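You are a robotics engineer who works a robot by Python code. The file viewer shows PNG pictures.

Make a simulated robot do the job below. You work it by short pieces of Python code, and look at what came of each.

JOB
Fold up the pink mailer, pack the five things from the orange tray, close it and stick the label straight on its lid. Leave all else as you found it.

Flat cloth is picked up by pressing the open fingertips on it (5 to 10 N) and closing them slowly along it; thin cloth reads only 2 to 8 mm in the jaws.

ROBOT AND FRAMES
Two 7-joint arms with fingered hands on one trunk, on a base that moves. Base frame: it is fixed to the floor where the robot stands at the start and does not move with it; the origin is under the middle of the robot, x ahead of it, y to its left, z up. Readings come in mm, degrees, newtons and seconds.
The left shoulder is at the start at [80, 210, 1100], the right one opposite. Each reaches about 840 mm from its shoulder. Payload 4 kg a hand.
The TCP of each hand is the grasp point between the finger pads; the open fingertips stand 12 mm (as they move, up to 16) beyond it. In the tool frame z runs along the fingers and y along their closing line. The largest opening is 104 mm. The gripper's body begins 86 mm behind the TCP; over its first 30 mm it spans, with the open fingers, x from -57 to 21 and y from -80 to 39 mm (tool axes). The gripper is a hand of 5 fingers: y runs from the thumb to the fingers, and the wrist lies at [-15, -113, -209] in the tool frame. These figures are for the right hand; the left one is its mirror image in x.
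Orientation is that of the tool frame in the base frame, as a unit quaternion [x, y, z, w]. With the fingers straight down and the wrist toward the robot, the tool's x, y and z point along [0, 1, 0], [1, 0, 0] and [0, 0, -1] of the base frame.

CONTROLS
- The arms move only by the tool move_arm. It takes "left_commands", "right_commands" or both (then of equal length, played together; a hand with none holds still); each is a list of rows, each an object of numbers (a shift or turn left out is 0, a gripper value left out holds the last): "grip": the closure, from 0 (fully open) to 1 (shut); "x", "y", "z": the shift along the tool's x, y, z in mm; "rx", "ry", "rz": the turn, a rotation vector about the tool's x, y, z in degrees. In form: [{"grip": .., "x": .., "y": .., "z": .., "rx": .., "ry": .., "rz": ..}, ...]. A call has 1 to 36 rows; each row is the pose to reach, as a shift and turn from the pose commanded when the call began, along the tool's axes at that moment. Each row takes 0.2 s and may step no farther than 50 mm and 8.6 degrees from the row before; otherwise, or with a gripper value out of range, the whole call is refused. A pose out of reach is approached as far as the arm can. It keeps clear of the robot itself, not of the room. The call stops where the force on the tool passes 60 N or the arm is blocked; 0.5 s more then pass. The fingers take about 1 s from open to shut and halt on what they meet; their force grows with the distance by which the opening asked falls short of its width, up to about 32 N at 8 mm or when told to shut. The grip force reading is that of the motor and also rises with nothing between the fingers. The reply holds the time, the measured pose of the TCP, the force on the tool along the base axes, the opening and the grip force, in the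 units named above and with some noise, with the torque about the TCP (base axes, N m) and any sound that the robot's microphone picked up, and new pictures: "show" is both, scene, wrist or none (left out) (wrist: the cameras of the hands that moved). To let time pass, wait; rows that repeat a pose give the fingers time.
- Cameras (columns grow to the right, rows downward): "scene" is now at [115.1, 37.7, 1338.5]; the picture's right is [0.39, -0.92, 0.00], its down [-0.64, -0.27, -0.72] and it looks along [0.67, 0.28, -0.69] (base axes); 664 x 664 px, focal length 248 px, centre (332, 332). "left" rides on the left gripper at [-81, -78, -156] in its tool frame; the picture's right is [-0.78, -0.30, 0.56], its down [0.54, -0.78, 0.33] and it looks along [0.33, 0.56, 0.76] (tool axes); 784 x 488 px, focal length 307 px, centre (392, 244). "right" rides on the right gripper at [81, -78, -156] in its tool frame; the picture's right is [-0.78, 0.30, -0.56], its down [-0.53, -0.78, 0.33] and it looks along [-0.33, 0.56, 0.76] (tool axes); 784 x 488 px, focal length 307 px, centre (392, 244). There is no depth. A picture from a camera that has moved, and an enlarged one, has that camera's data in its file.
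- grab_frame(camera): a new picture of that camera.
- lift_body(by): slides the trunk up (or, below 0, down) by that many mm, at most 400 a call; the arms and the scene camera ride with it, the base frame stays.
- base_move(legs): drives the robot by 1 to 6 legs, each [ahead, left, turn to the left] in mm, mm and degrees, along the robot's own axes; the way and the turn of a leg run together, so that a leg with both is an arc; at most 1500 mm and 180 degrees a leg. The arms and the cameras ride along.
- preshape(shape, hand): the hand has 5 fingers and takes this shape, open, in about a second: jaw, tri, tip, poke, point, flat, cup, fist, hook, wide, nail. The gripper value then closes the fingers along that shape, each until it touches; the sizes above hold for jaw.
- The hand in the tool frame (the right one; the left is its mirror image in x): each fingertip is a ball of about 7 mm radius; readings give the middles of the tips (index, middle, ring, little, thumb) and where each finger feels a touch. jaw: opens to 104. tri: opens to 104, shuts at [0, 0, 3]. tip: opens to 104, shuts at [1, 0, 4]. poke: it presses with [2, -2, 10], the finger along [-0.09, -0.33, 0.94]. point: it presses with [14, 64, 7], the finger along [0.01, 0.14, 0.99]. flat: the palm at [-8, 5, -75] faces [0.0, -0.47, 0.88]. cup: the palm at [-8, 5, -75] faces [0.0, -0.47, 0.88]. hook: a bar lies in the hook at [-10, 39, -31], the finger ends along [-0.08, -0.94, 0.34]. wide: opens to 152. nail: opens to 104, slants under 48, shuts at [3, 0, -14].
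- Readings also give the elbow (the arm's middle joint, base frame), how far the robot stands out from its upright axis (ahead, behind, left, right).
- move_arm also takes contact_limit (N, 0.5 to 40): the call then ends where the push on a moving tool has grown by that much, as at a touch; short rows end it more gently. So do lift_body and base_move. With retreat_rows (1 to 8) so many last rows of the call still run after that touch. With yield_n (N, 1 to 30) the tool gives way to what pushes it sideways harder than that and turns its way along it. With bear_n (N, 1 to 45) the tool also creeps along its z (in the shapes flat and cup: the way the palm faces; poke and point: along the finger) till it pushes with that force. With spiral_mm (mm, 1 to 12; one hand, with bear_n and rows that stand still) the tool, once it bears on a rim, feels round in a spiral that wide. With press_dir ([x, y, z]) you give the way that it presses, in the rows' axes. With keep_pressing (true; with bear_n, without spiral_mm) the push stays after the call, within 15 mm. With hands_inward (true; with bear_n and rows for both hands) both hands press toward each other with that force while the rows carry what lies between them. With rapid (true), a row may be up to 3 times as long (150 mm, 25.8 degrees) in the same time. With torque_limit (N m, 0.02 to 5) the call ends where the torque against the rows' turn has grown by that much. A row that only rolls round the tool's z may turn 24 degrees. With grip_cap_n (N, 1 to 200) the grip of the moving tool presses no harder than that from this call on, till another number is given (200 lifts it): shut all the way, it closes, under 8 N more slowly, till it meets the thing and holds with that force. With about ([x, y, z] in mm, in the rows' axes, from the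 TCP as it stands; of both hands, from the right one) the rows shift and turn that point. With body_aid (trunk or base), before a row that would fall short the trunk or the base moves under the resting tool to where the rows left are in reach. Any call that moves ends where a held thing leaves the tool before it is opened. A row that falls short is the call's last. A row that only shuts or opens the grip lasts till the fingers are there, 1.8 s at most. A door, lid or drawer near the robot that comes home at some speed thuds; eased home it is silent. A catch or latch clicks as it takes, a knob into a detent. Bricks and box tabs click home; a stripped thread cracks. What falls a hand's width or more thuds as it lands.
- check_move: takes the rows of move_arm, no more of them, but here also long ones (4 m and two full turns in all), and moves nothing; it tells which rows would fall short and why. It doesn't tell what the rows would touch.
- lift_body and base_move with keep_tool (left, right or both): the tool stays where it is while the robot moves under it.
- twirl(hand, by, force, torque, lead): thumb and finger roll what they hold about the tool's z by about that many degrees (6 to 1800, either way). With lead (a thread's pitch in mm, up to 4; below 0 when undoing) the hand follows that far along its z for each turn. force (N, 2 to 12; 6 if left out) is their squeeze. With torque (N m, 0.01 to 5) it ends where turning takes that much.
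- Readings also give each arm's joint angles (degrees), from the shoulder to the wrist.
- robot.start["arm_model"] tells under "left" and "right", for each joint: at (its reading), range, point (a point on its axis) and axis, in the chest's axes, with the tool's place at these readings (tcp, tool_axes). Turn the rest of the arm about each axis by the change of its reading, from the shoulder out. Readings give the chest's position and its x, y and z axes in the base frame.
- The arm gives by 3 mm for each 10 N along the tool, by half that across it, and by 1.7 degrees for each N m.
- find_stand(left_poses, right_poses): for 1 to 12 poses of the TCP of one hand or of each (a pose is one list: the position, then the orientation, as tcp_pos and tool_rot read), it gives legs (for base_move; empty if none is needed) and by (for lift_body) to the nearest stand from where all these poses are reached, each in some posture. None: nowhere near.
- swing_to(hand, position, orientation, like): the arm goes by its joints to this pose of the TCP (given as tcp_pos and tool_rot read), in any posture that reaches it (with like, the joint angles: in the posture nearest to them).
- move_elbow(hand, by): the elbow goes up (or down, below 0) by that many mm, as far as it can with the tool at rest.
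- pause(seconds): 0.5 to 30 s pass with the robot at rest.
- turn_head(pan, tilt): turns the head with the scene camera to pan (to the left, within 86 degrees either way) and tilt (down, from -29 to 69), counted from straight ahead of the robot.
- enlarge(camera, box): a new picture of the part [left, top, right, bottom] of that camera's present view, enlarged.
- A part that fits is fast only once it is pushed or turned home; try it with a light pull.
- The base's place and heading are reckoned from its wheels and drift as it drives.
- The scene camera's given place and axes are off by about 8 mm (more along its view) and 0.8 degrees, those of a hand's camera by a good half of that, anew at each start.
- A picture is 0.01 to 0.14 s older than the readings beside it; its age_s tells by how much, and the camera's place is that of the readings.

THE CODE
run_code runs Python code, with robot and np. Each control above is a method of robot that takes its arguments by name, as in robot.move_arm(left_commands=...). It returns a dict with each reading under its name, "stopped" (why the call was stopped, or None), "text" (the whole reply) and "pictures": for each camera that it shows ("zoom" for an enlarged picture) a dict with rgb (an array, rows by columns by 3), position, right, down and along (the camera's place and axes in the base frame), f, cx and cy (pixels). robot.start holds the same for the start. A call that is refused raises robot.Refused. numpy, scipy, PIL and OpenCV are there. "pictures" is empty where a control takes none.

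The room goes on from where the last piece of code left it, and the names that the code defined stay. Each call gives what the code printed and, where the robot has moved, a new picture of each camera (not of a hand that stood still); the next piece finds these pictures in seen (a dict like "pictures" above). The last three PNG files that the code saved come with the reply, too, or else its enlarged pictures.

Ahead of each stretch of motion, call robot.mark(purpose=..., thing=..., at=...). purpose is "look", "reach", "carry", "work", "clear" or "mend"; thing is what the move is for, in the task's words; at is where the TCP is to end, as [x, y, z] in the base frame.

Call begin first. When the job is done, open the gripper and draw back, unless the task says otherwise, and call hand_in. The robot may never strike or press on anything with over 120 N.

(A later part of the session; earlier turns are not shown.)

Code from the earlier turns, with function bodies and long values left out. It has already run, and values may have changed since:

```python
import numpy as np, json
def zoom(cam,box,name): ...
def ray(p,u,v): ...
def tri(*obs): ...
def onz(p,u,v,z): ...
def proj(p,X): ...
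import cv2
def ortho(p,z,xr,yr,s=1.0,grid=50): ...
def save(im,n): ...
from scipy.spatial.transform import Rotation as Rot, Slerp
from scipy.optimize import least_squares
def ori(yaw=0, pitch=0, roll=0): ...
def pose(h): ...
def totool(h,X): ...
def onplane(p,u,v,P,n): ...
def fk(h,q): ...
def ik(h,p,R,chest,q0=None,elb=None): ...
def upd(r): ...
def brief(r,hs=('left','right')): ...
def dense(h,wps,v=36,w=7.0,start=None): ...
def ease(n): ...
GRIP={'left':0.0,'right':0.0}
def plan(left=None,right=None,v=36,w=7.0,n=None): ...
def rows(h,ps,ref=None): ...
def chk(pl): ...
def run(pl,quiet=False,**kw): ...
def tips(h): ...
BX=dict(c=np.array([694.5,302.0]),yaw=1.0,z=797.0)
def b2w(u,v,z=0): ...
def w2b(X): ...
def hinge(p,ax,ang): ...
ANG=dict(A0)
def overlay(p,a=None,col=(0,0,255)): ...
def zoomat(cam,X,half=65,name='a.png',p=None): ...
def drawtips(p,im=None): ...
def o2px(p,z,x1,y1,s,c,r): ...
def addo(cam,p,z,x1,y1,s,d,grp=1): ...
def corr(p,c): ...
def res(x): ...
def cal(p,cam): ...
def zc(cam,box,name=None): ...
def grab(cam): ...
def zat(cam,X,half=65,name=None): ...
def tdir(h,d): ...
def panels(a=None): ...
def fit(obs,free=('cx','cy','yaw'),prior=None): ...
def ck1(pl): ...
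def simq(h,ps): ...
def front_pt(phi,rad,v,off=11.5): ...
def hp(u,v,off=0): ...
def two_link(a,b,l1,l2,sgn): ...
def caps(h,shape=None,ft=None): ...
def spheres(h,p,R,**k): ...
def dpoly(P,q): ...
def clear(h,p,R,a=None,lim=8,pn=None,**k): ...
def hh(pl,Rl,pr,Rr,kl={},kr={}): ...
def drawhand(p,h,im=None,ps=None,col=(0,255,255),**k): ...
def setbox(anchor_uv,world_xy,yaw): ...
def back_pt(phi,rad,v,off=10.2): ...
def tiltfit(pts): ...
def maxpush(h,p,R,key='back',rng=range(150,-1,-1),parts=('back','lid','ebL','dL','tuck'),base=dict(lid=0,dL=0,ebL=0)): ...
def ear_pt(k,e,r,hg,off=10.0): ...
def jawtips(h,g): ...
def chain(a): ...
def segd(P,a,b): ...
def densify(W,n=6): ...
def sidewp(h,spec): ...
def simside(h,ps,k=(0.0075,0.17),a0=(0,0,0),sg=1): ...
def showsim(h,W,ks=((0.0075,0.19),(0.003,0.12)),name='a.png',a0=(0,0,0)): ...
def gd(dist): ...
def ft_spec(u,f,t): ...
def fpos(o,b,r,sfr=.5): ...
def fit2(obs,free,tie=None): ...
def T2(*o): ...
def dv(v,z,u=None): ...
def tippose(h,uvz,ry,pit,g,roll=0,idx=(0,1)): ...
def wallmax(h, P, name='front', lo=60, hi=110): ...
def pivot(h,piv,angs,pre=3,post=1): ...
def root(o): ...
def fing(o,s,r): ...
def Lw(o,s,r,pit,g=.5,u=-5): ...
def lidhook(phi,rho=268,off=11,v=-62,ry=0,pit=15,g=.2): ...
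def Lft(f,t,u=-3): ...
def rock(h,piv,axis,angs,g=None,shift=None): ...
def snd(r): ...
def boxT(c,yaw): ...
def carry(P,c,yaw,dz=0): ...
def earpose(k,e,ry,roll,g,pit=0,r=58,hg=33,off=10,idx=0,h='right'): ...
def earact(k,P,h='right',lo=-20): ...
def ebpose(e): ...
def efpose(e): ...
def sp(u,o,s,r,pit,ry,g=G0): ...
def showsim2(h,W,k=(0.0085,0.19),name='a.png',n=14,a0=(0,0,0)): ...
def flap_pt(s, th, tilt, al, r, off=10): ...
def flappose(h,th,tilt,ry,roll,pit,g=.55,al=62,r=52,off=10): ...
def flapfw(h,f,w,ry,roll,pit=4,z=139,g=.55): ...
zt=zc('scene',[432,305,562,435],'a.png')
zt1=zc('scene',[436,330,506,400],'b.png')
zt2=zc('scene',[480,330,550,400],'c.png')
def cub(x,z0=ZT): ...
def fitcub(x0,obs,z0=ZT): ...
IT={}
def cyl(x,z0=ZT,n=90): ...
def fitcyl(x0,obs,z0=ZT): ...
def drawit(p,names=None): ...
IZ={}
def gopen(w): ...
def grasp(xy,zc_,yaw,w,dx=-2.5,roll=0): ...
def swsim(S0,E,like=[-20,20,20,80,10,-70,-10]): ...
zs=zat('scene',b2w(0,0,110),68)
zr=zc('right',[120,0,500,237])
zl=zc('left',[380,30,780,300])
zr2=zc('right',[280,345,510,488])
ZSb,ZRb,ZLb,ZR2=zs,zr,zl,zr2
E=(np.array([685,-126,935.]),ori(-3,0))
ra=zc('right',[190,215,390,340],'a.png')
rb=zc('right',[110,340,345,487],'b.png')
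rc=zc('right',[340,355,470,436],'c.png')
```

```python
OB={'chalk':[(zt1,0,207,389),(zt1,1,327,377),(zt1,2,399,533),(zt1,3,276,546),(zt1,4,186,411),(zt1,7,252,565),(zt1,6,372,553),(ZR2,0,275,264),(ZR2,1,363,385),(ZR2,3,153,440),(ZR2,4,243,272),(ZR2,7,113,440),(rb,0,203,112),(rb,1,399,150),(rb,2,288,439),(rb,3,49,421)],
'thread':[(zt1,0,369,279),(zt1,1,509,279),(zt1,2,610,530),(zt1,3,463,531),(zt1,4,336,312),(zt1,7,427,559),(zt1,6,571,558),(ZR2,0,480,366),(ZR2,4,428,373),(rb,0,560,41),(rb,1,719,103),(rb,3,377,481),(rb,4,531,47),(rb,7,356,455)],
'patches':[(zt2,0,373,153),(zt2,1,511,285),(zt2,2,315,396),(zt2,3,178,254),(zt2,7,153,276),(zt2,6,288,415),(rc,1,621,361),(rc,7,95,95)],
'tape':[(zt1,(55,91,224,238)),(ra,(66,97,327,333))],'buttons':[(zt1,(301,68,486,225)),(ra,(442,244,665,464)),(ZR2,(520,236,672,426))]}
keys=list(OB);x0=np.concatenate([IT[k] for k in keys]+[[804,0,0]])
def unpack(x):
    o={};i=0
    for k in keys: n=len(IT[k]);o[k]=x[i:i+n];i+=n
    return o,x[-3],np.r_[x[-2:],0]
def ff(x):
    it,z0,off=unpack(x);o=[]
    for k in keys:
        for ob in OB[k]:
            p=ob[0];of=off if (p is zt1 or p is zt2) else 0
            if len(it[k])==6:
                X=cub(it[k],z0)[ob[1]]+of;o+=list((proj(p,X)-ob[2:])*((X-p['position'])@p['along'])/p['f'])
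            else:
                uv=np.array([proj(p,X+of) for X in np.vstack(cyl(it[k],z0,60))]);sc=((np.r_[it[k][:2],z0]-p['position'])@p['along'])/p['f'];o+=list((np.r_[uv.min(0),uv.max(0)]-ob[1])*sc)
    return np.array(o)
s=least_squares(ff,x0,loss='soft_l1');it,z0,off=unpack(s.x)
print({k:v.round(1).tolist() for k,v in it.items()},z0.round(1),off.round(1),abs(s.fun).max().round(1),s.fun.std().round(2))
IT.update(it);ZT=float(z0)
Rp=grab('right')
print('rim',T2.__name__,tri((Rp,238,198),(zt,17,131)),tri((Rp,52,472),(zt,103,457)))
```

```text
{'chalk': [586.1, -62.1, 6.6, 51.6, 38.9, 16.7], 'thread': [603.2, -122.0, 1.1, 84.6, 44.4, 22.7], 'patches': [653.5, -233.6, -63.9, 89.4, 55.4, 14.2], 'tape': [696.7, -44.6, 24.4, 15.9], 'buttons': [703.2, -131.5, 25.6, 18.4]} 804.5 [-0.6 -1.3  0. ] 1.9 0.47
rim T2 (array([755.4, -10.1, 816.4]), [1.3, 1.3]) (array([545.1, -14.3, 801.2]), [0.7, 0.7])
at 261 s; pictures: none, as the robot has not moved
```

```python
def itclear(P,skip=(),lim=8,h='right'):
    N,Q,Rd=spheres(h,P[0],P[1],ft=jawtips(h,P[2]));o=[]
    for k,x in IT.items():
        if k in skip: continue
        z0=IZ.get(k,ZT)
        if len(x)==6:
            q=(Q-[x[0],x[1],z0+x[5]/2])@Rot.from_euler('z',x[2],degrees=True).as_matrix();e=abs(q)-x[3:]/2
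        else: e=np.c_[np.hypot(*(Q[:,:2]-x[:2]).T)-x[2],abs(Q[:,2]-z0-x[3]/2)-x[3]/2]
        d=np.linalg.norm(np.maximum(e,0),axis=1)+np.minimum(e.max(1),0)-Rd
        if d.min()<lim: o.append((k,N[d.argmin()],round(float(d.min()),1)))
    rim=np.array([[753,-11],[759,-305],[550,-308],[544,-12],[753,-11.]])
    for a,b in zip(rim,rim[1:]):
        d=np.hypot(segd(Q[:,:2],a,b),np.maximum(Q[:,2]-814,0))-Rd-3.5
        if d.min()<lim: o.append(('rim',N[d.argmin()],round(float(d.min()),1)))
    return o
G=grasp(IT['buttons'][:2]+[-1.5,0],ZT+10,-3,62)
print(G[0].round(1),itclear(G))
def place(G,name,uv,zb,dyaw=0):
    # pose of the hand that sets the held thing at box (u,v), bottom at zb above the board
    x=IT[name];Q=Rot.from_euler('z',dyaw,degrees=True).as_matrix();c=np.r_[x[:2],IZ.get(name,ZT)]
    return (b2w(uv[0],uv[1],zb)+Q@(G[0]-c),Q@G[1],G[2])
Pp=place(G,'buttons',(-16,68),0.4,BX['yaw']+3)
print(w2b(Pp[0]).round(),clear('right',Pp[0],Pp[1],lim=15,ft=jawtips('right',Pp[2])))
def carrypath(G,Pp,ucross=-48):
    sl=Slerp([0,1],Rot.from_matrix([G[1],Pp[1]]));u,v,z=w2b(Pp[0]);H_=104
    mid=b2w(ucross,-170,H_+4)
    W=[(G[0]+[0,0,40],G[1],None),((G[0]+[0,0,85])*.65+mid*.35,sl(.3).as_matrix(),None),(mid,sl(.9).as_matrix(),None),(b2w(ucross+6,-100,H_+4),Pp[1],None),(b2w(u-4,v-6,H_-2),Pp[1],None),(Pp[0]+[0,0,50],Pp[1],None),(Pp[0]+[0,0,12],Pp[1],None)]
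    return W
W=carrypath(G,Pp);L_,f_=dense('right',W,40,7,start=G[:2]);ps=[f_(t) for t in ease(int(L_)+2)]
for a in ps: print(w2b(a[0]).round(),clear('right',a[0],a[1],lim=15,ft=jawtips('right',.5)))
print(ck1({'right':[(G[0],G[1],None)]+[(a[0],a[1],None) for a in ps]}))
```

```text
[ 701.8 -129.   818.8] [('thread', 'th2', 6.3), ('buttons', 't0', 4.8), ('rim', 't0', 4.4)]
[-18.  70.  15.] [('base', 't4', 1), ('base', 't0', 1), ('base', 't1', 2), ('front', 'th2', 7), ('front', 't4', 9), ('front', 'th1', 10), ('table', 't4', 5), ('table', 't0', 6), ('table', 't1', 6)]
[  77. -441.   32.] []
[  76. -440.   58.] []
[  66. -417.   82.] []
[  46. -374.   98.] []
[  28. -335.  104.] []
[   8. -300.  105.] []
[ -13. -263.  107.] []
[ -32. -226.  108.] []
[ -45. -187.  108.] []
[ -48. -148.  108.] []
[ -43. -107.  108.] []
[-38. -62. 108.] []
[-33. -12. 107.] []
[-28.  33. 105.] []
[-23.  61. 103.] []
[-18.  70.  72.] []
[-18.  70.  41.] [('front', 'th2', 10), ('front', 't4', 12)]
[-18.  70.  27.] [('base', 't4', 13), ('base', 't0', 13), ('base', 't1', 14), ('front', 'th2', 10), ('front', 'th1', 11), ('front', 't4', 12)]
every row is in reach
at 261 s; pictures: scene
```

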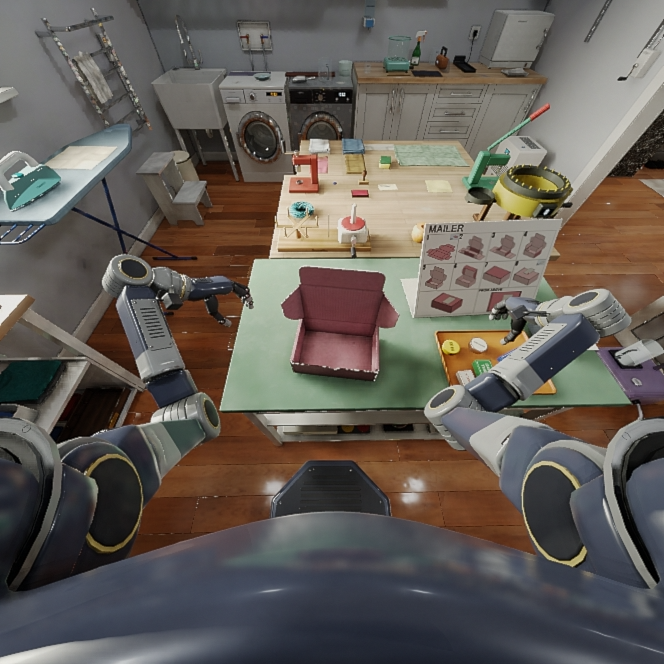

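```python
def pick(name,G,via=None,cap=14,label=None):
    W=(via or [])+[(G[0]+[0,0,42],G[1],G[2]),G]
    pl=plan(right=W,v=34);ps=pl['right'];last=ps[-1]
    # soften the landing
    if np.linalg.norm(ps[-2][0]-last[0])>9: ps.insert(-1,(last[0]+[0,0,4],last[1],last[2]))
    robot.mark(purpose='reach',thing=label or name,at=G[0].round().tolist())
    r=run({'right':ps},quiet=True)
    print('at',r['right_tcp_pos'],G[0].round(1),'F',r['right_force'],r.get('right_touch'),r['stopped'])
    if r['stopped'] or abs(r['right_force'][2])>4: return r
    p,R=pose('right');r=run({'right':[(p,R,1.0)]},grip_cap_n=cap);snd(r);print(r['right_fingertips'])
    return r
GRIP['right']=gopen(66)
r=pick('buttons',G,label='buttons tin')
zr=zc('right',[290,190,510,400],'b.png')
```

```text
at [702.6, -129.2, 819.3] [ 701.8 -129.   818.8] F [1.7, 0.2, -0.1] None None
t 264.2 stopped: None
right [702.6, -129.2, 819.3] [0.726, 0.688, 0.004, -0.001] F [-0.1, 0.0, 0.3] gap 44.3 gf 14.2 q [16.5, 28.7, 37.7, 69.2, 12.1, -68.7, -53.2]
  >> right_touch: [[5.3, 24.5, 3.0], [-8.7, 24.7, 4.6], -, -, [-1.1, -25.1, 2.3]]
['time: 264.2']
[[5.5, 29.1, 4.2], [-11.3, 29.4, 4.1], [-27.7, 23.3, 0.3], [-43.0, 25.0, -11.9], [0.2, -29.4, 3.2]]
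at 264 s; pictures: scene, right, b.png
```

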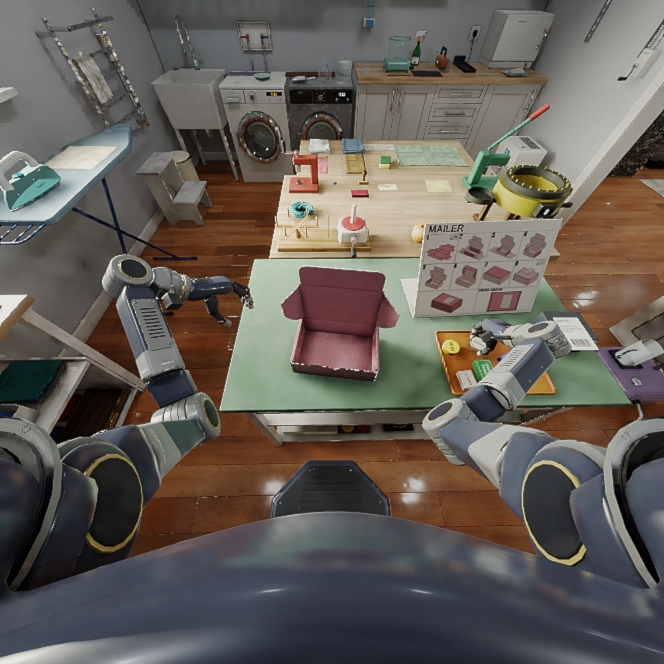

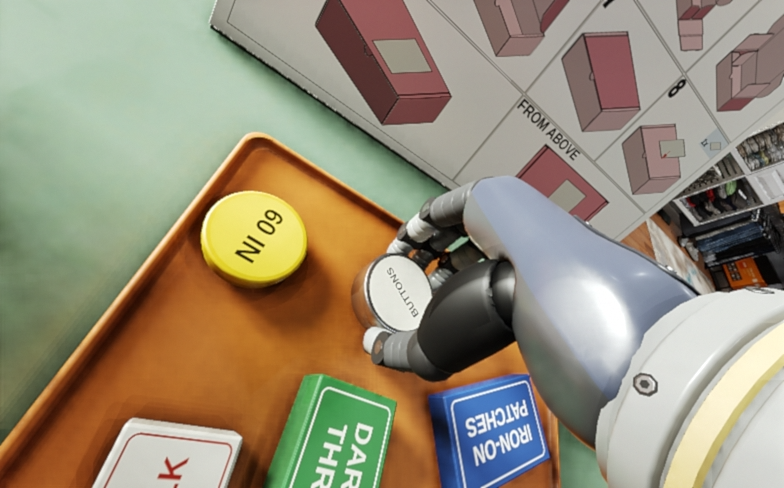

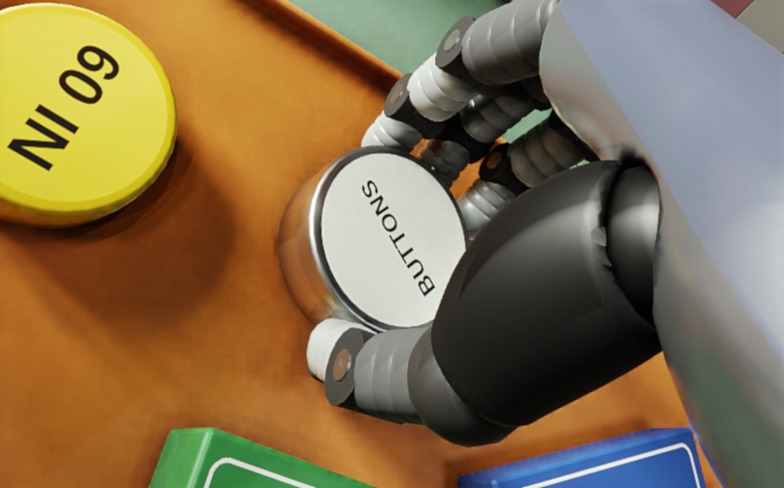

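```python
def carry_place(name,uv,zb,dyaw,label=None,ucross=-48):
    G=(*pose('right'),None);Pp=place(G,name,uv,zb,dyaw)
    W=carrypath(G,Pp,ucross);ps=[(a[0],a[1],None) for a in plan(right=W,v=42)['right']]
    ps+=[(Pp[0]+[0,0,6],Pp[1],None)]
    robot.mark(purpose='carry',thing=label or name,at=Pp[0].round().tolist())
    r=run({'right':ps},quiet=True);print('above',r['right_tcp_pos'],'F',r['right_force'],'gap',r['right_finger_gap'],r['stopped']);snd(r)
    if r['stopped']: return r,Pp
    r=run({'right':[(Pp[0]+[0,0,3],Pp[1],None),(Pp[0]+[0,0,.5],Pp[1],None),(Pp[0]+[0,0,-1.5],Pp[1],None)]},contact_limit=2.5);snd(r);print('target',Pp[0].round(1))
    return r,Pp
p,R=pose('right');IT['buttons'][:2]=(p+R@[-2.5,0,4])[:2]
r,Pp=carry_place('buttons',(-15,68),0,BX['yaw']+3,'buttons tin')
zs=zat('scene',b2w(0,0,50),60,'a.png')
```

```text
above [673.3, 389.5, 823.0] F [0.7, 0.0, 0.0] gap 43.8 None
['time: 269.2']
t 271.3 stopped: stopped in row 3 (right hand): the force on the tool changed by as much as was asked; the commanded pose now lies on the row's line, as far along as the tool got
right [669.4, 389.1, 818.0] [0.75, 0.662, 0.003, -0.001] F [0.2, 0.3, 0.5] gap 42.9 gf 13.7 q [-44.4, 20.3, 1.3, 75.0, -29.7, -71.7, 54.0]
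  >> right_touch: [[5.0, 25.5, 3.9], [-9.3, 24.7, 3.5], -, -, [-1.3, -25.1, 2.3]]
  >> stopped in row 3 (right hand): the force on the tool changed by as much as was asked; the commanded pose now lies on the row's line, as far along as the tool got
['time: 271.3', "stopped in row 3 (right hand): the force on the tool changed by as much as was asked; the commanded pose now lies on the row's line, as far along as the tool got"]
target [671.7 389.5 818.2]
at 271 s; pictures: scene, right, a.png
```

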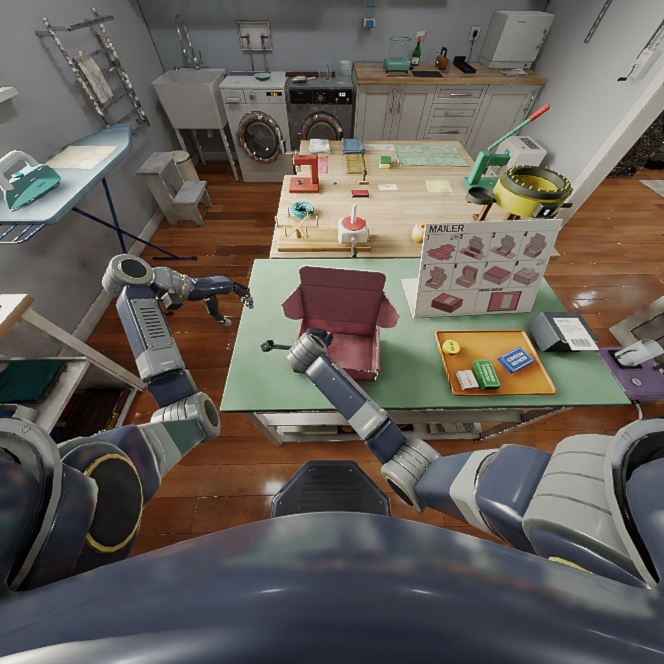

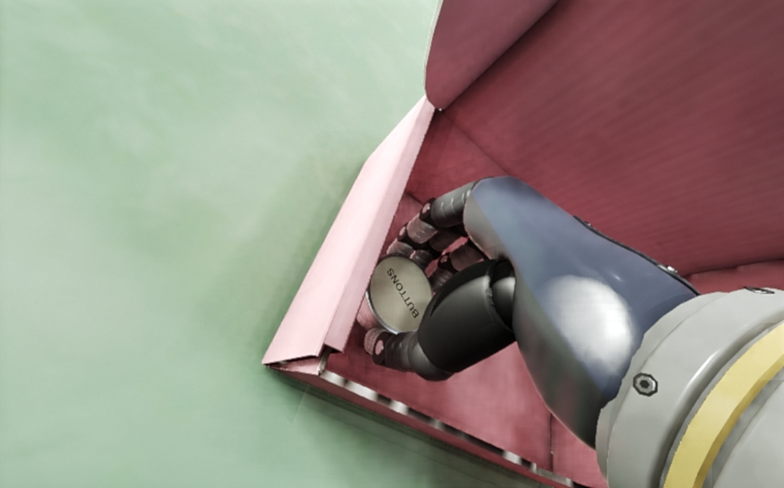

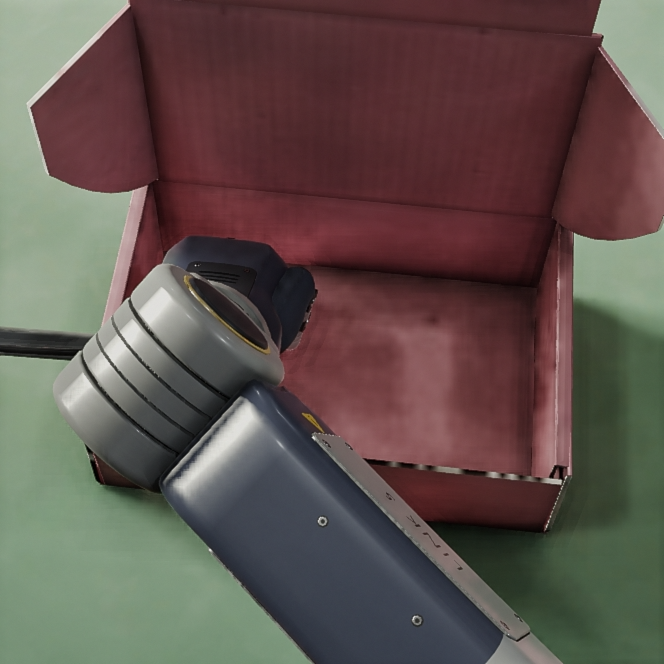

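```python
def release_to(name,w,G,ucross=-48):
    p,R=pose('right');u,v,z=w2b(p);g=gopen(w);GRIP['right']=g
    sl=Slerp([0,1],Rot.from_matrix([R,G[1]]));H_=104
    mid=b2w(ucross,-172,H_+4)
    W=[(p+[0,0,45],R,g),(b2w(u-5,v-8,H_-2),R,g)]+([(b2w(ucross+4,-100,H_+4),R,g)] if v>-60 else [])+[(mid,sl(.15).as_matrix(),G[2]),((G[0]+[0,0,85])*.7+mid*.3,sl(.8).as_matrix(),G[2]),(G[0]+[0,0,42],G[1],G[2]),G]
    ps=[(p,R,g)]+plan(right=W,v=42)['right'];last=ps[-1]
    if np.linalg.norm(ps[-2][0]-last[0])>9: ps.insert(-1,(last[0]+[0,0,4],last[1],last[2]))
    return ps
def go_pick(ps,prev,label,cap=14,split=None):
    k=next(i for i,a in enumerate(ps) if w2b(a[0])[2]>95)+1
    bad=[(i,c) for i,a in enumerate(ps[k:]) for c in clear('right',a[0],a[1],lim=4,ft=jawtips('right',a[2])) if c[0]!='table'];print('bad',bad)
    t_=ck1({'right':ps});print(len(ps),t_);assert 'every row' in t_ and not bad
    robot.mark(purpose='reach',thing=label,at=ps[-1][0].round().tolist())
    r=run({'right':ps},quiet=True);snd(r)
    print('at',r['right_tcp_pos'],ps[-1][0].round(1),'F',r['right_force'],r.get('right_touch'),r['stopped'],r['right_joint angles'])
    return r
def close(cap=14):
    p,R=pose('right');r=run({'right':[(p,R,1.0)]},grip_cap_n=cap);snd(r);print(r['right_fingertips']);return r
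p,R=pose('right');IT['buttons'][:2]=(p+R@[-2.5,0,4])[:2];IZ['buttons']=BX['z']
G=grasp(IT['tape'][:2],ZT+9,-3,61);print(itclear(G))
ps=release_to('buttons',59,G)
r=go_pick(ps,'buttons','tape measure')
zr=zc('right',[290,190,510,400]);save(drawit(zr),'b.png');zs=zat('scene',b2w(0,0,50),60);save(drawit(zs),'a.png')
```

```text
[('tape', 't4', 6.3), ('rim', 't0', 7.3)]
bad []
19 every row is in reach
['time: 276.2']
at [698.4, -42.9, 814.9] [696.8 -42.1 817.8] F [1.2, 0.6, 2.1] [None, [-6.8, 36.6, 11.4], None, None, [3.1, -43.0, 11.8]] None [1.5, 17.0, 36.5, 82.4, 12.2, -65.7, -38.6]
at 276 s; pictures: scene, right, b.png, a.png
```

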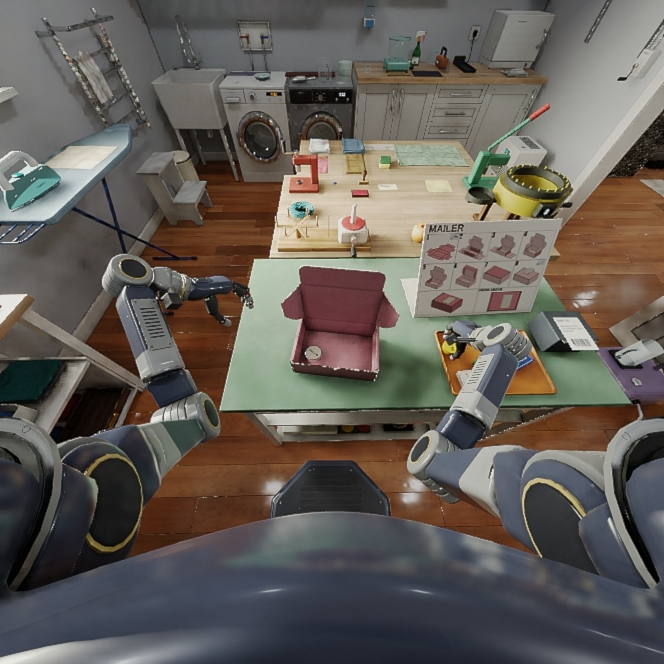

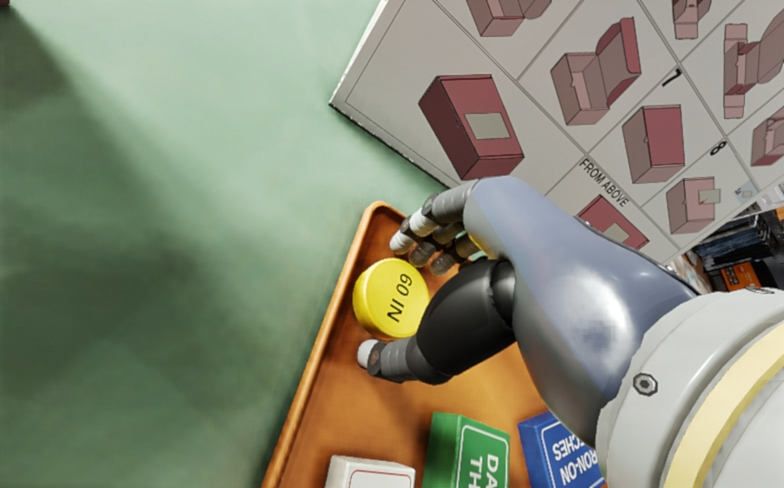

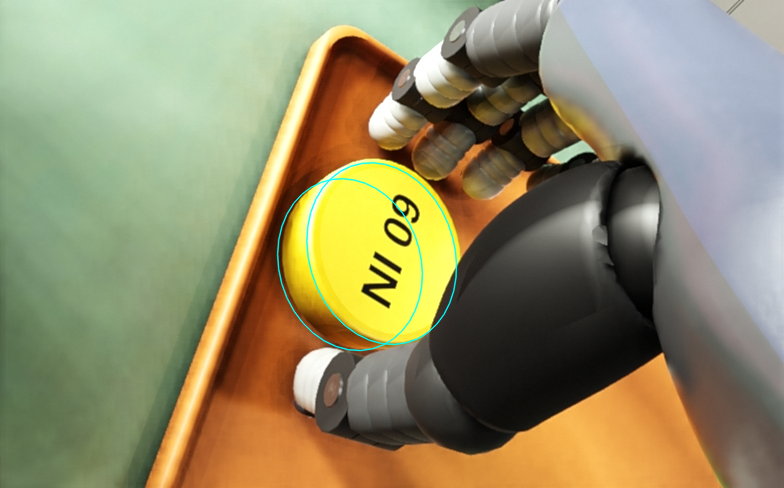

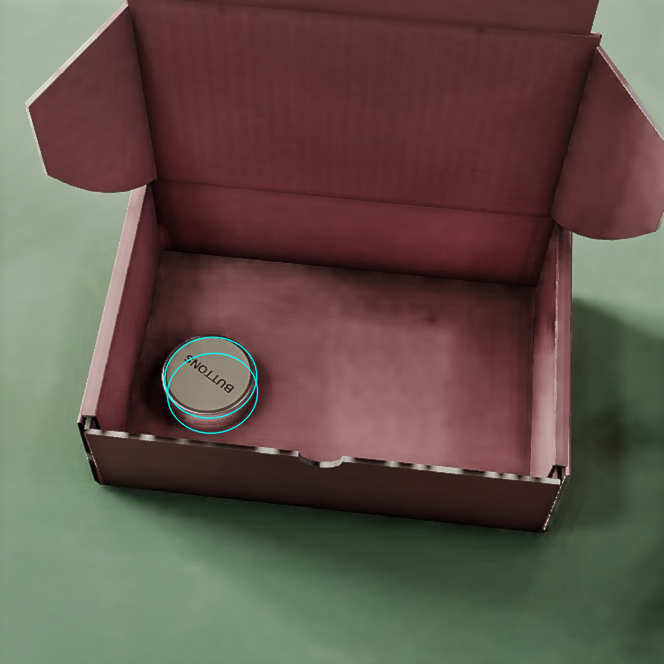

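```python
p,R=pose('right');r=run({'right':[(p+[-1,0,2.5],R,gopen(57)),(p+[-1,0,2.5],R,1.0)]},grip_cap_n=14);snd(r);print(r['right_fingertips'])
zr=zc('right',[290,190,510,400],'b.png')
if 38<r['right_finger_gap']<52:
    p,R=pose('right');IT['tape'][:2]=(p+R@[-2.5,0,4])[:2];IZ['tape']=804.0
    u,v,_=w2b(np.r_[IT['buttons'][:2],800]);print(u,v)
    r,Pp=carry_place('tape',(u+1.5,v+.5),19,BX['yaw']+3,'tape measure')
```

```text
t 277.9 stopped: None
right [696.9, -40.6, 820.0] [0.725, 0.689, 0.0, 0.001] F [0.0, -0.6, 0.5] gap 43.1 gf 13.5 q [1.3, 16.8, 36.4, 83.1, 12.0, -66.2, -38.0]
  >> right_touch: [[5.5, 27.6, 4.2], [-10.7, 27.4, 4.1], -, -, [0.2, -22.0, 3.3]]
['time: 277.9']
[[5.9, 32.0, 4.3], [-10.8, 32.2, 4.6], [-26.8, 26.2, -0.8], [-40.9, 28.1, -11.6], [0.0, -26.3, 2.7]]
-17.2 67.3
above [671.1, 387.1, 844.5] F [0.2, 0.0, 0.4] gap 43.0 None
['time: 282.3']
t 283.3 stopped: None
right [670.0, 389.8, 839.3] [0.749, 0.663, -0.002, 0.003] F [-0.5, -0.5, -0.9] gap 43.0 gf 13.7 q [-45.2, 21.9, 2.2, 77.2, -29.7, -75.5, 51.5]
  >> right_touch: [[5.0, 26.9, 4.3], [-9.6, 27.2, 4.0], -, -, [0.0, -20.9, 3.9]]
['time: 283.3']
target [670.9 389.5 838.4]
at 283 s; pictures: scene, right, b.png
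```

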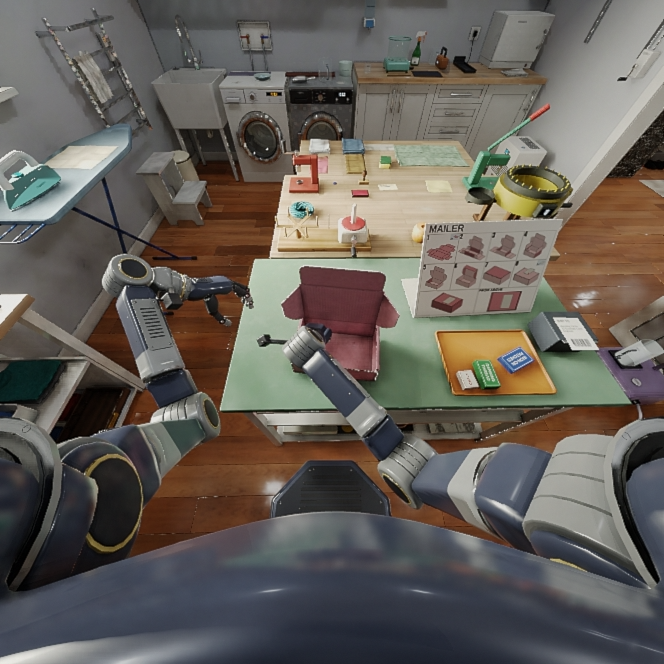

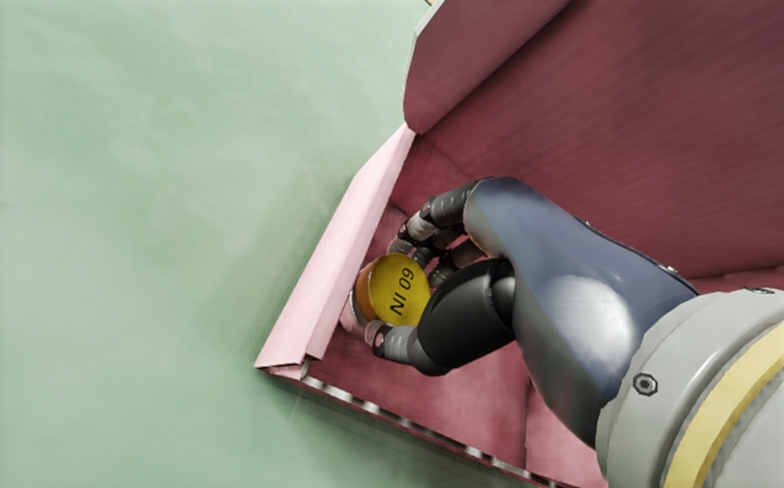

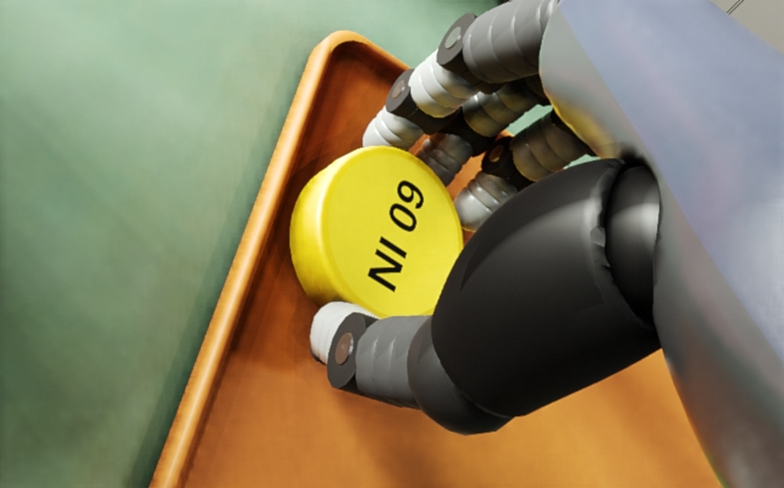

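```python
def down(d=(1.5,3,4.5),lim=2.5):
    r=upd(robot.move_arm(right_commands=[{'z':float(x)} for x in d],contact_limit=lim));print(r['right_tcp_pos'],r['right_force'],r['stopped']);return r
r=down()
p,R=pose('right');IT['tape'][:2]=(p+R@[-2.5,2.5,4])[:2];IZ['tape']=BX['z']+18.5
ZT=804.0
x=IT['patches']
for dx in(-6,-10):
    G=grasp(x[:2],ZT+9.5,x[2]+90,68,dx=dx);print(G[0].round(1),itclear(G,lim=12))
Pp=place(G,'patches',(-10,-51),0,BX['yaw']-(x[2]+90))
print(w2b(Pp[0]).round(),clear('right',Pp[0],Pp[1],lim=15,ft=jawtips('right',Pp[2])))
```

```text
[670.7, 390.9, 836.6] [-0.5, 0.6, 0.2] stopped in row 3 (right hand): the force on the tool changed by as much as was asked; the commanded pose now lies on the row's line, as far along as the tool got
[ 650.9 -228.3  817.8] [('patches', 't0', 6.1)]
[ 649.1 -224.7  817.8] [('patches', 't0', 6.1)]
[-10. -41.  14.] [('base', 't4', 0), ('base', 't0', 1), ('base', 't1', 1), ('front', 'th2', 13), ('table', 't4', 5), ('table', 't0', 5), ('table', 't1', 5)]
at 285 s; pictures: scene
```

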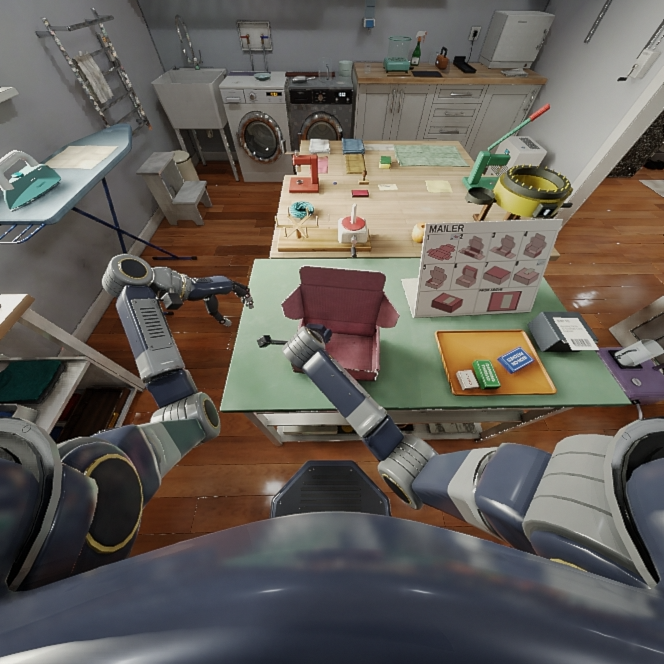

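```python
def close_at(G,cap=14,w=None):
    p,R=pose('right');d=G[0]-p;print('corr',d.round(1))
    ps=[(G[0],R,None)] if np.linalg.norm(d)>1.5 else []
    q=ps[-1][0] if ps else p
    r=run({'right':ps+[(q,R,1.0)]},grip_cap_n=cap);snd(r);print(r['right_fingertips']);return r
ps=release_to('tape',58,(G[0]+[0,0,3],G[1],G[2]))
r=go_pick(ps,'tape','iron-on patches box')
zr=zc('right',[270,180,530,410]);save(drawit(zr),'b.png');zs=zat('scene',b2w(0,0,50),60);save(drawit(zs),'a.png')
```

```text
bad []
23 every row is in reach
['time: 291.5']
at [649.4, -224.9, 820.9] [ 649.1 -224.7  820.8] F [0.4, 0.2, 0.2] None None [43.2, 46.8, 35.5, 41.1, 12.3, -85.2, -95.9]
at 292 s; pictures: scene, right, b.png, a.png
```

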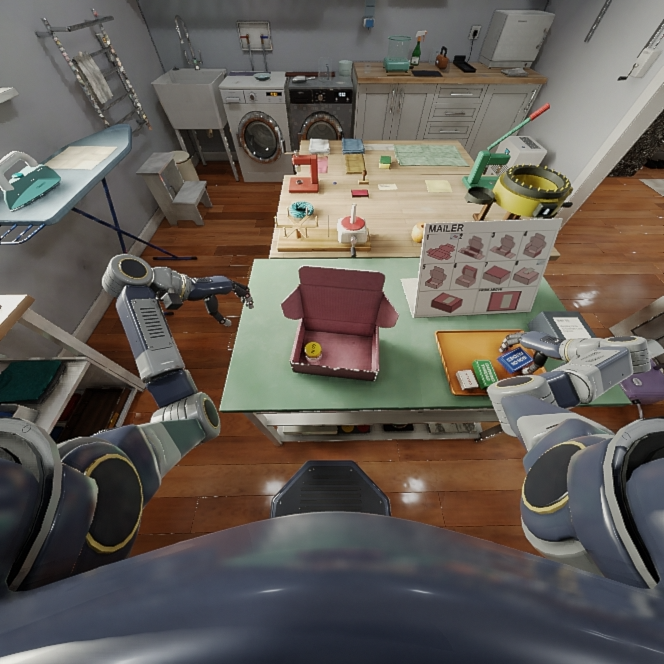

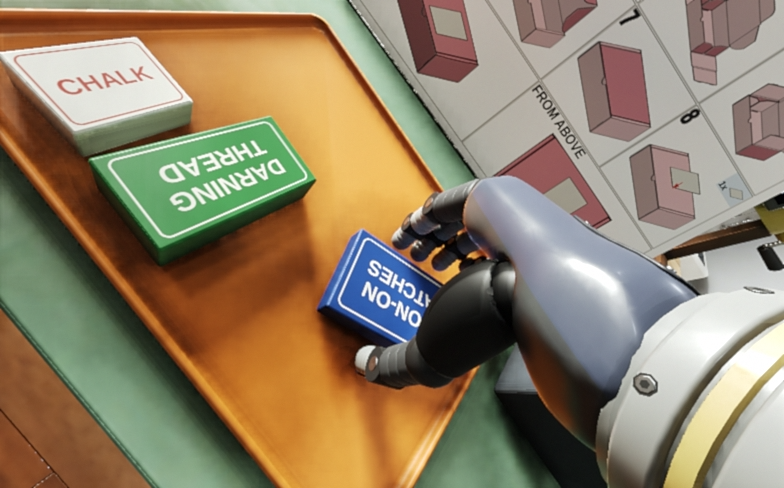

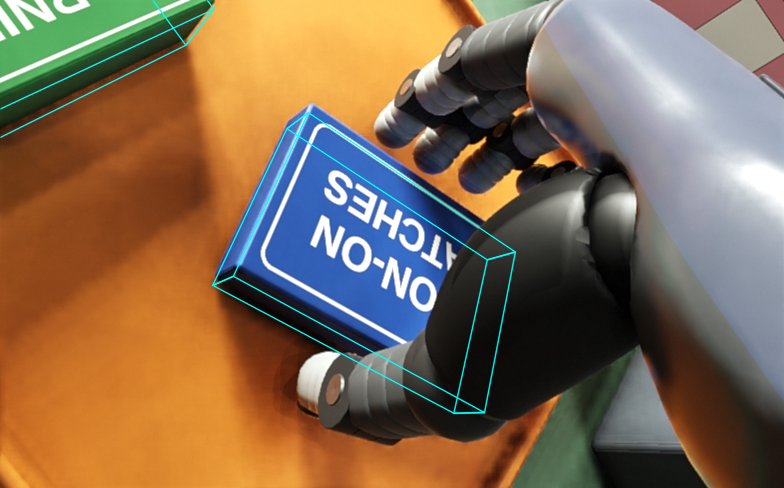

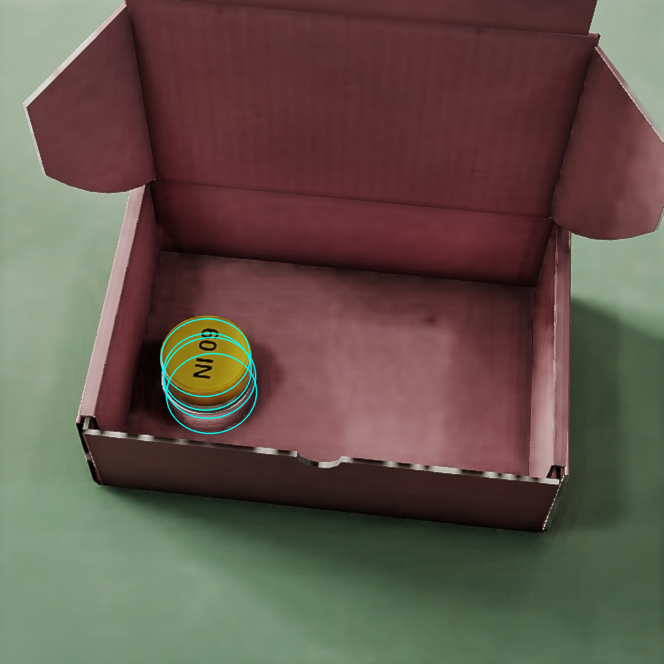

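```python
import inspect
robot.mark(purpose='reach',thing='patches box',at=G[0].round().tolist())
r=close_at(G)
print(brief(r) if callable(brief) else '')
```

```text
corr [-0.3  0.2 -3.1]
t 292.8 stopped: None
right [649.0, -224.6, 816.8] [0.53, 0.848, 0.003, 0.003] F [0.4, 0.5, 0.6] gap 54.0 gf 7.9 q [43.3, 46.6, 35.6, 40.9, 12.4, -84.9, -96.2]
  >> right_touch: [[6.4, 28.1, 7.1], -, -, -, [0.2, -29.7, 3.5]]
['time: 292.8']
[[5.8, 31.7, 3.4], [-11.0, 32.5, 4.0], [-27.5, 34.0, 0.3], [-42.4, 42.8, -11.5], [0.3, -37.5, 1.9]]
t 292.8 stopped: None
left [707.5, 580.6, 967.2] [0.911, 0.388, -0.086, 0.111] F [0.2, -0.4, -0.3] gap 56.5 gf 0.1 q [23.5, 33.8, 3.5, 81.1, 46.3, -103.8, -49.4]
right [649.0, -224.6, 816.8] [0.53, 0.848, 0.003, 0.003] F [0.4, 0.5, 0.6] gap 54.0 gf 7.9 q [43.3, 46.6, 35.6, 40.9, 12.4, -84.9, -96.2]
  >> right_touch: [[6.4, 28.1, 7.1], -, -, -, [0.2, -29.7, 3.5]]
None
at 293 s; pictures: scene, right
```

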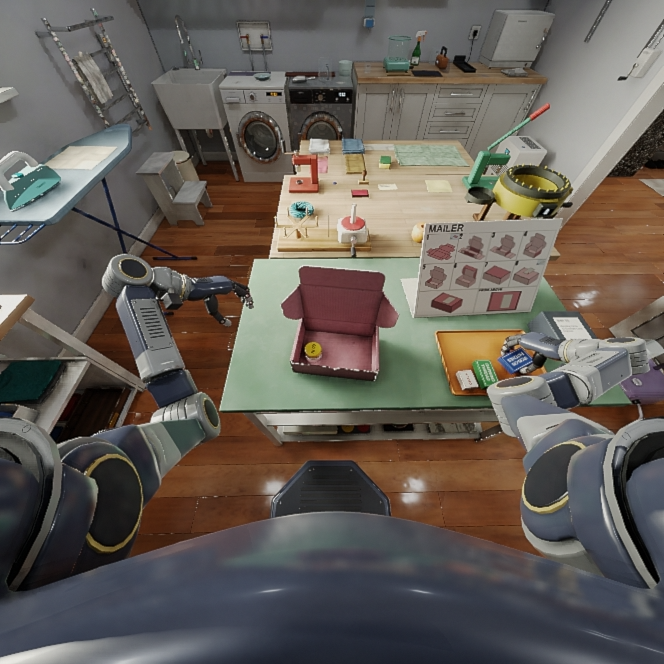

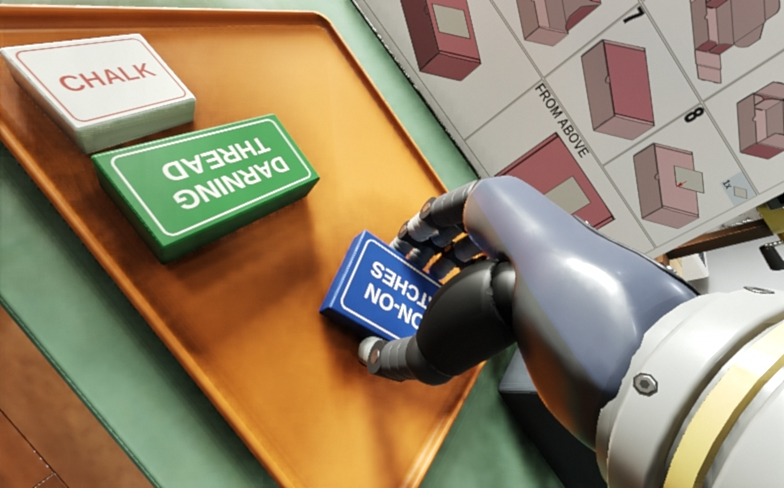

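```python
dy=BX['yaw']-(IT['patches'][2]+90);print(dy)
G_=(*pose('right'),None);Pp=place(G_,'patches',(-10,-51),0,dy)
W=carrypath(G_,Pp);ps=[(a[0],a[1],None) for a in plan(right=W,v=42)['right']]+[(Pp[0]+[0,0,6],Pp[1],None)]
print(len(ps),ck1({'right':ps}))
ft=np.array(r['right_fingertips'])
for i,a in enumerate(ps+[Pp]):
    print(i,w2b(a[0]).round(),clear('right',a[0],a[1],lim=6,ft=ft))
print(clear('right',Pp[0],Pp[1],lim=8,ft=jawtips('right',gopen(68))))
```

```text
-32.94705444636748
20 every row is in reach
0 [  36. -542.   28.] []
1 [  36. -542.   54.] []
2 [  32. -526.   73.] []
3 [  24. -489.   88.] []
4 [  14. -444.   98.] []
5 [   5. -405.  102.] []
6 [  -4. -370.  104.] []
7 [ -13. -334.  105.] []
8 [ -22. -297.  106.] []
9 [ -31. -261.  107.] []
10 [ -39. -224.  108.] []
11 [ -46. -188.  108.] []
12 [ -49. -151.  108.] []
13 [ -45. -113.  108.] []
14 [-32. -76. 107.] []
15 [-14. -47. 102.] []
16 [-10. -41.  66.] []
17 [-10. -41.  38.] []
18 [-10. -41.  25.] []
19 [-10. -41.  19.] []
20 [-10. -41.  13.] [('base', 't1', 0), ('base', 't4', 1), ('base', 't0', 1), ('table', 't1', 5), ('table', 't4', 5), ('table', 't0', 5)]
[('base', 't4', -1), ('base', 't0', 0), ('base', 't1', 0), ('table', 't4', 3), ('table', 't0', 4), ('table', 't1', 5)]
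at 293 s; pictures: scene
```

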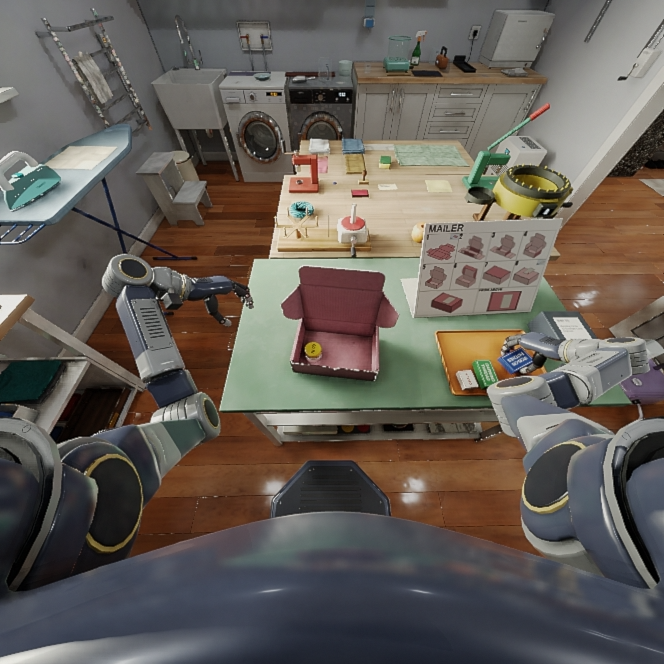

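```python
r,Pp=carry_place('patches',(-10,-51),0,dy,'patches box')
print(r['right_tcp_pos'],r['right_force'],r['stopped'])
```

```text
above [661.8, 276.7, 820.4] F [-0.4, -0.3, 0.0] gap 48.7 None
['time: 297.8']
t 298.7 stopped: None
right [665.2, 279.8, 816.3] [0.749, 0.663, 0.003, 0.003] F [-0.7, 0.5, 0.5] gap 48.7 gf 13.6 q [-35.3, 7.2, 6.1, 90.3, -23.8, -67.3, 39.5]
  >> right_touch: [[6.5, 27.7, 3.3], [-11.3, 26.2, 4.1], [-27.7, 25.4, -0.8], -, [-0.4, -29.1, 3.1]]
['time: 298.7']
target [663.3 278.4 816.2]
[665.2, 279.8, 816.3] [-0.7, 0.5, 0.5] None
at 299 s; pictures: scene, right
```

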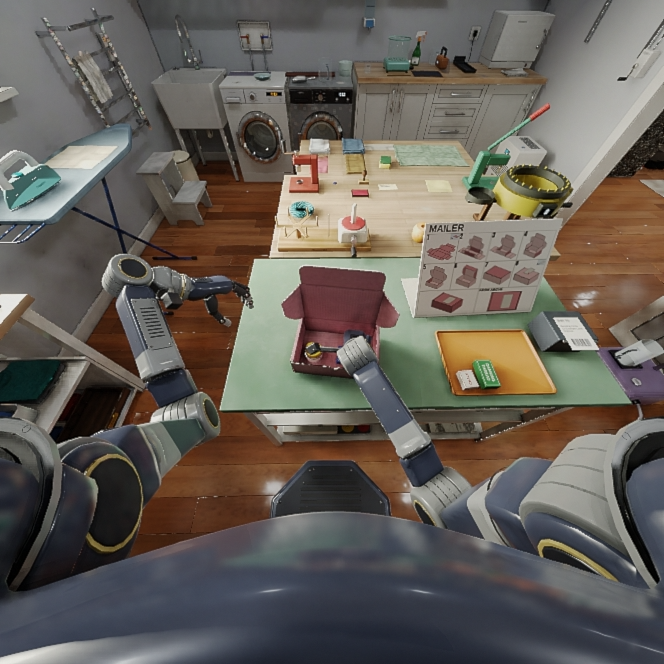

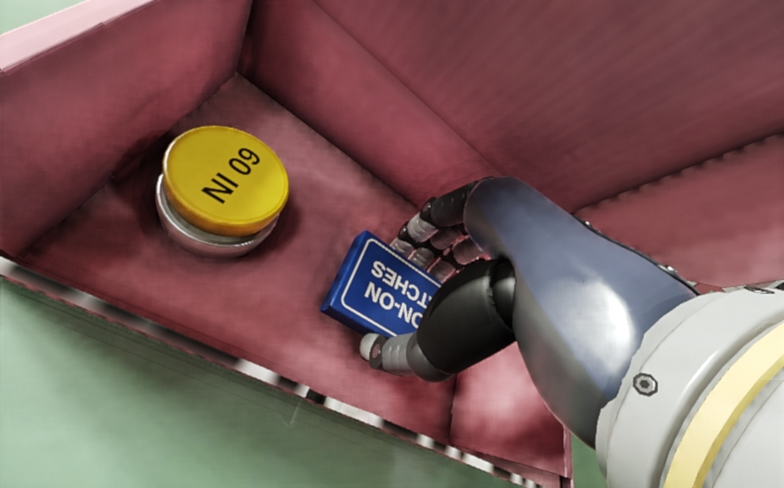

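```python
r=down((1,2,3),2.0)
print(w2b(np.array(r['right_tcp_pos'])))
p=seen['right']
cv2.imwrite('/tmp/x.png',drawit(p)[:,:,::-1])
```

```text
[665.2, 279.5, 815.7] [-1.0, 0.3, -0.5] stopped in row 2 (right hand): the force on the tool changed by as much as was asked; the commanded pose now lies on the row's line, as far along as the tool got
[ -8.3 -39.6  12.3]
at 300 s; pictures: scene, x.png
```

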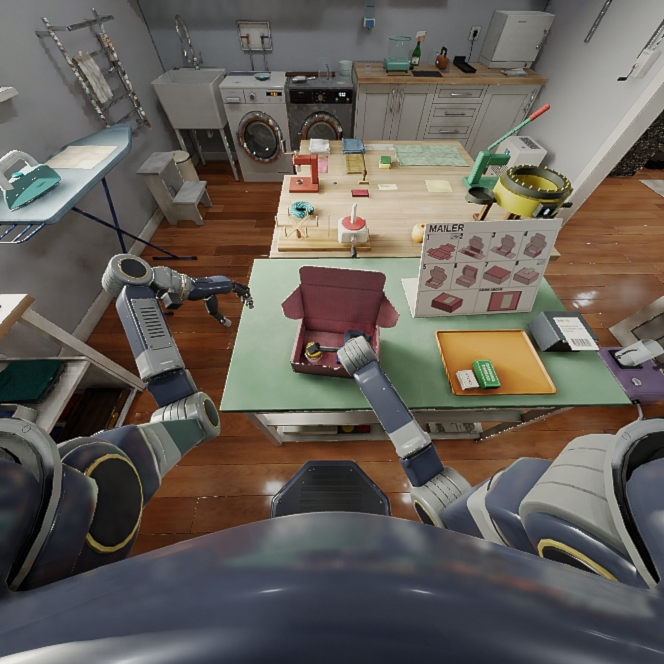

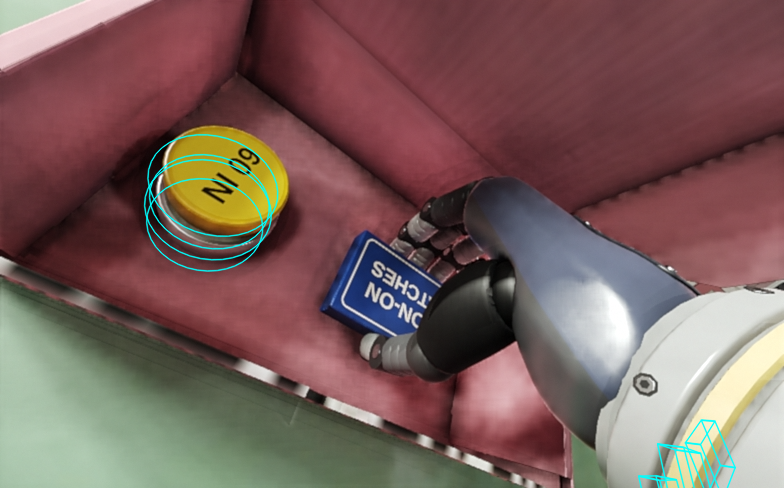

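```python
p_,R_=pose('right')
# update model of patches
Q=R_@G_[1].T;c=np.r_[IT['patches'][:2],ZT];cn=p_+Q@(c-G_[0]);print(cn,w2b(cn))
IT['patches'][:2]=cn[:2];IT['patches'][2]+=dy;IZ['patches']=803.4
cv2.imwrite('/tmp/x.png',drawit(seen['right'],['patches'])[:,:,::-1])
x=IT['thread']
for hd in (x[2]+90,x[2]-90):
  for off in (15,19,23):
    xy=x[:2]+off*np.array([np.cos(np.radians(x[2])),np.sin(np.radians(x[2]))])
    Gt=grasp(xy,ZT+12,hd,57,dx=0)
    print(round(hd),off,Gt[0].round(),itclear(Gt,lim=10),clear('right',Gt[0],Gt[1],lim=4,ft=jawtips('right',Gt[2])))
  ps=release_to('patches',66,Gt);print(len(ps),ck1({'right':ps}))
```

```text
[664.03226412 269.46892966 802.89042941] [ -8.3 -49.7  -0.5]
91 15 [ 618. -122.  820.] [('chalk', 't0', -1.6), ('thread', 't0', 6.2)] []
91 19 [ 622. -122.  820.] [('chalk', 't0', -1.2), ('thread', 't0', 6.2)] []
91 23 [ 626. -122.  820.] [('chalk', 't0', 0.5), ('thread', 't0', 6.2)] []
23 every row is in reach
-89 15 [ 618. -122.  820.] [('chalk', 't4', -1.5), ('thread', 't0', 6.2)] []
-89 19 [ 622. -122.  820.] [('chalk', 't4', 1.2), ('thread', 't0', 6.2)] []
-89 23 [ 626. -122.  820.] [('chalk', 't4', 4.6), ('thread', 't0', 6.2)] []
21 every row is in reach
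at 300 s; pictures: scene, x.png
```

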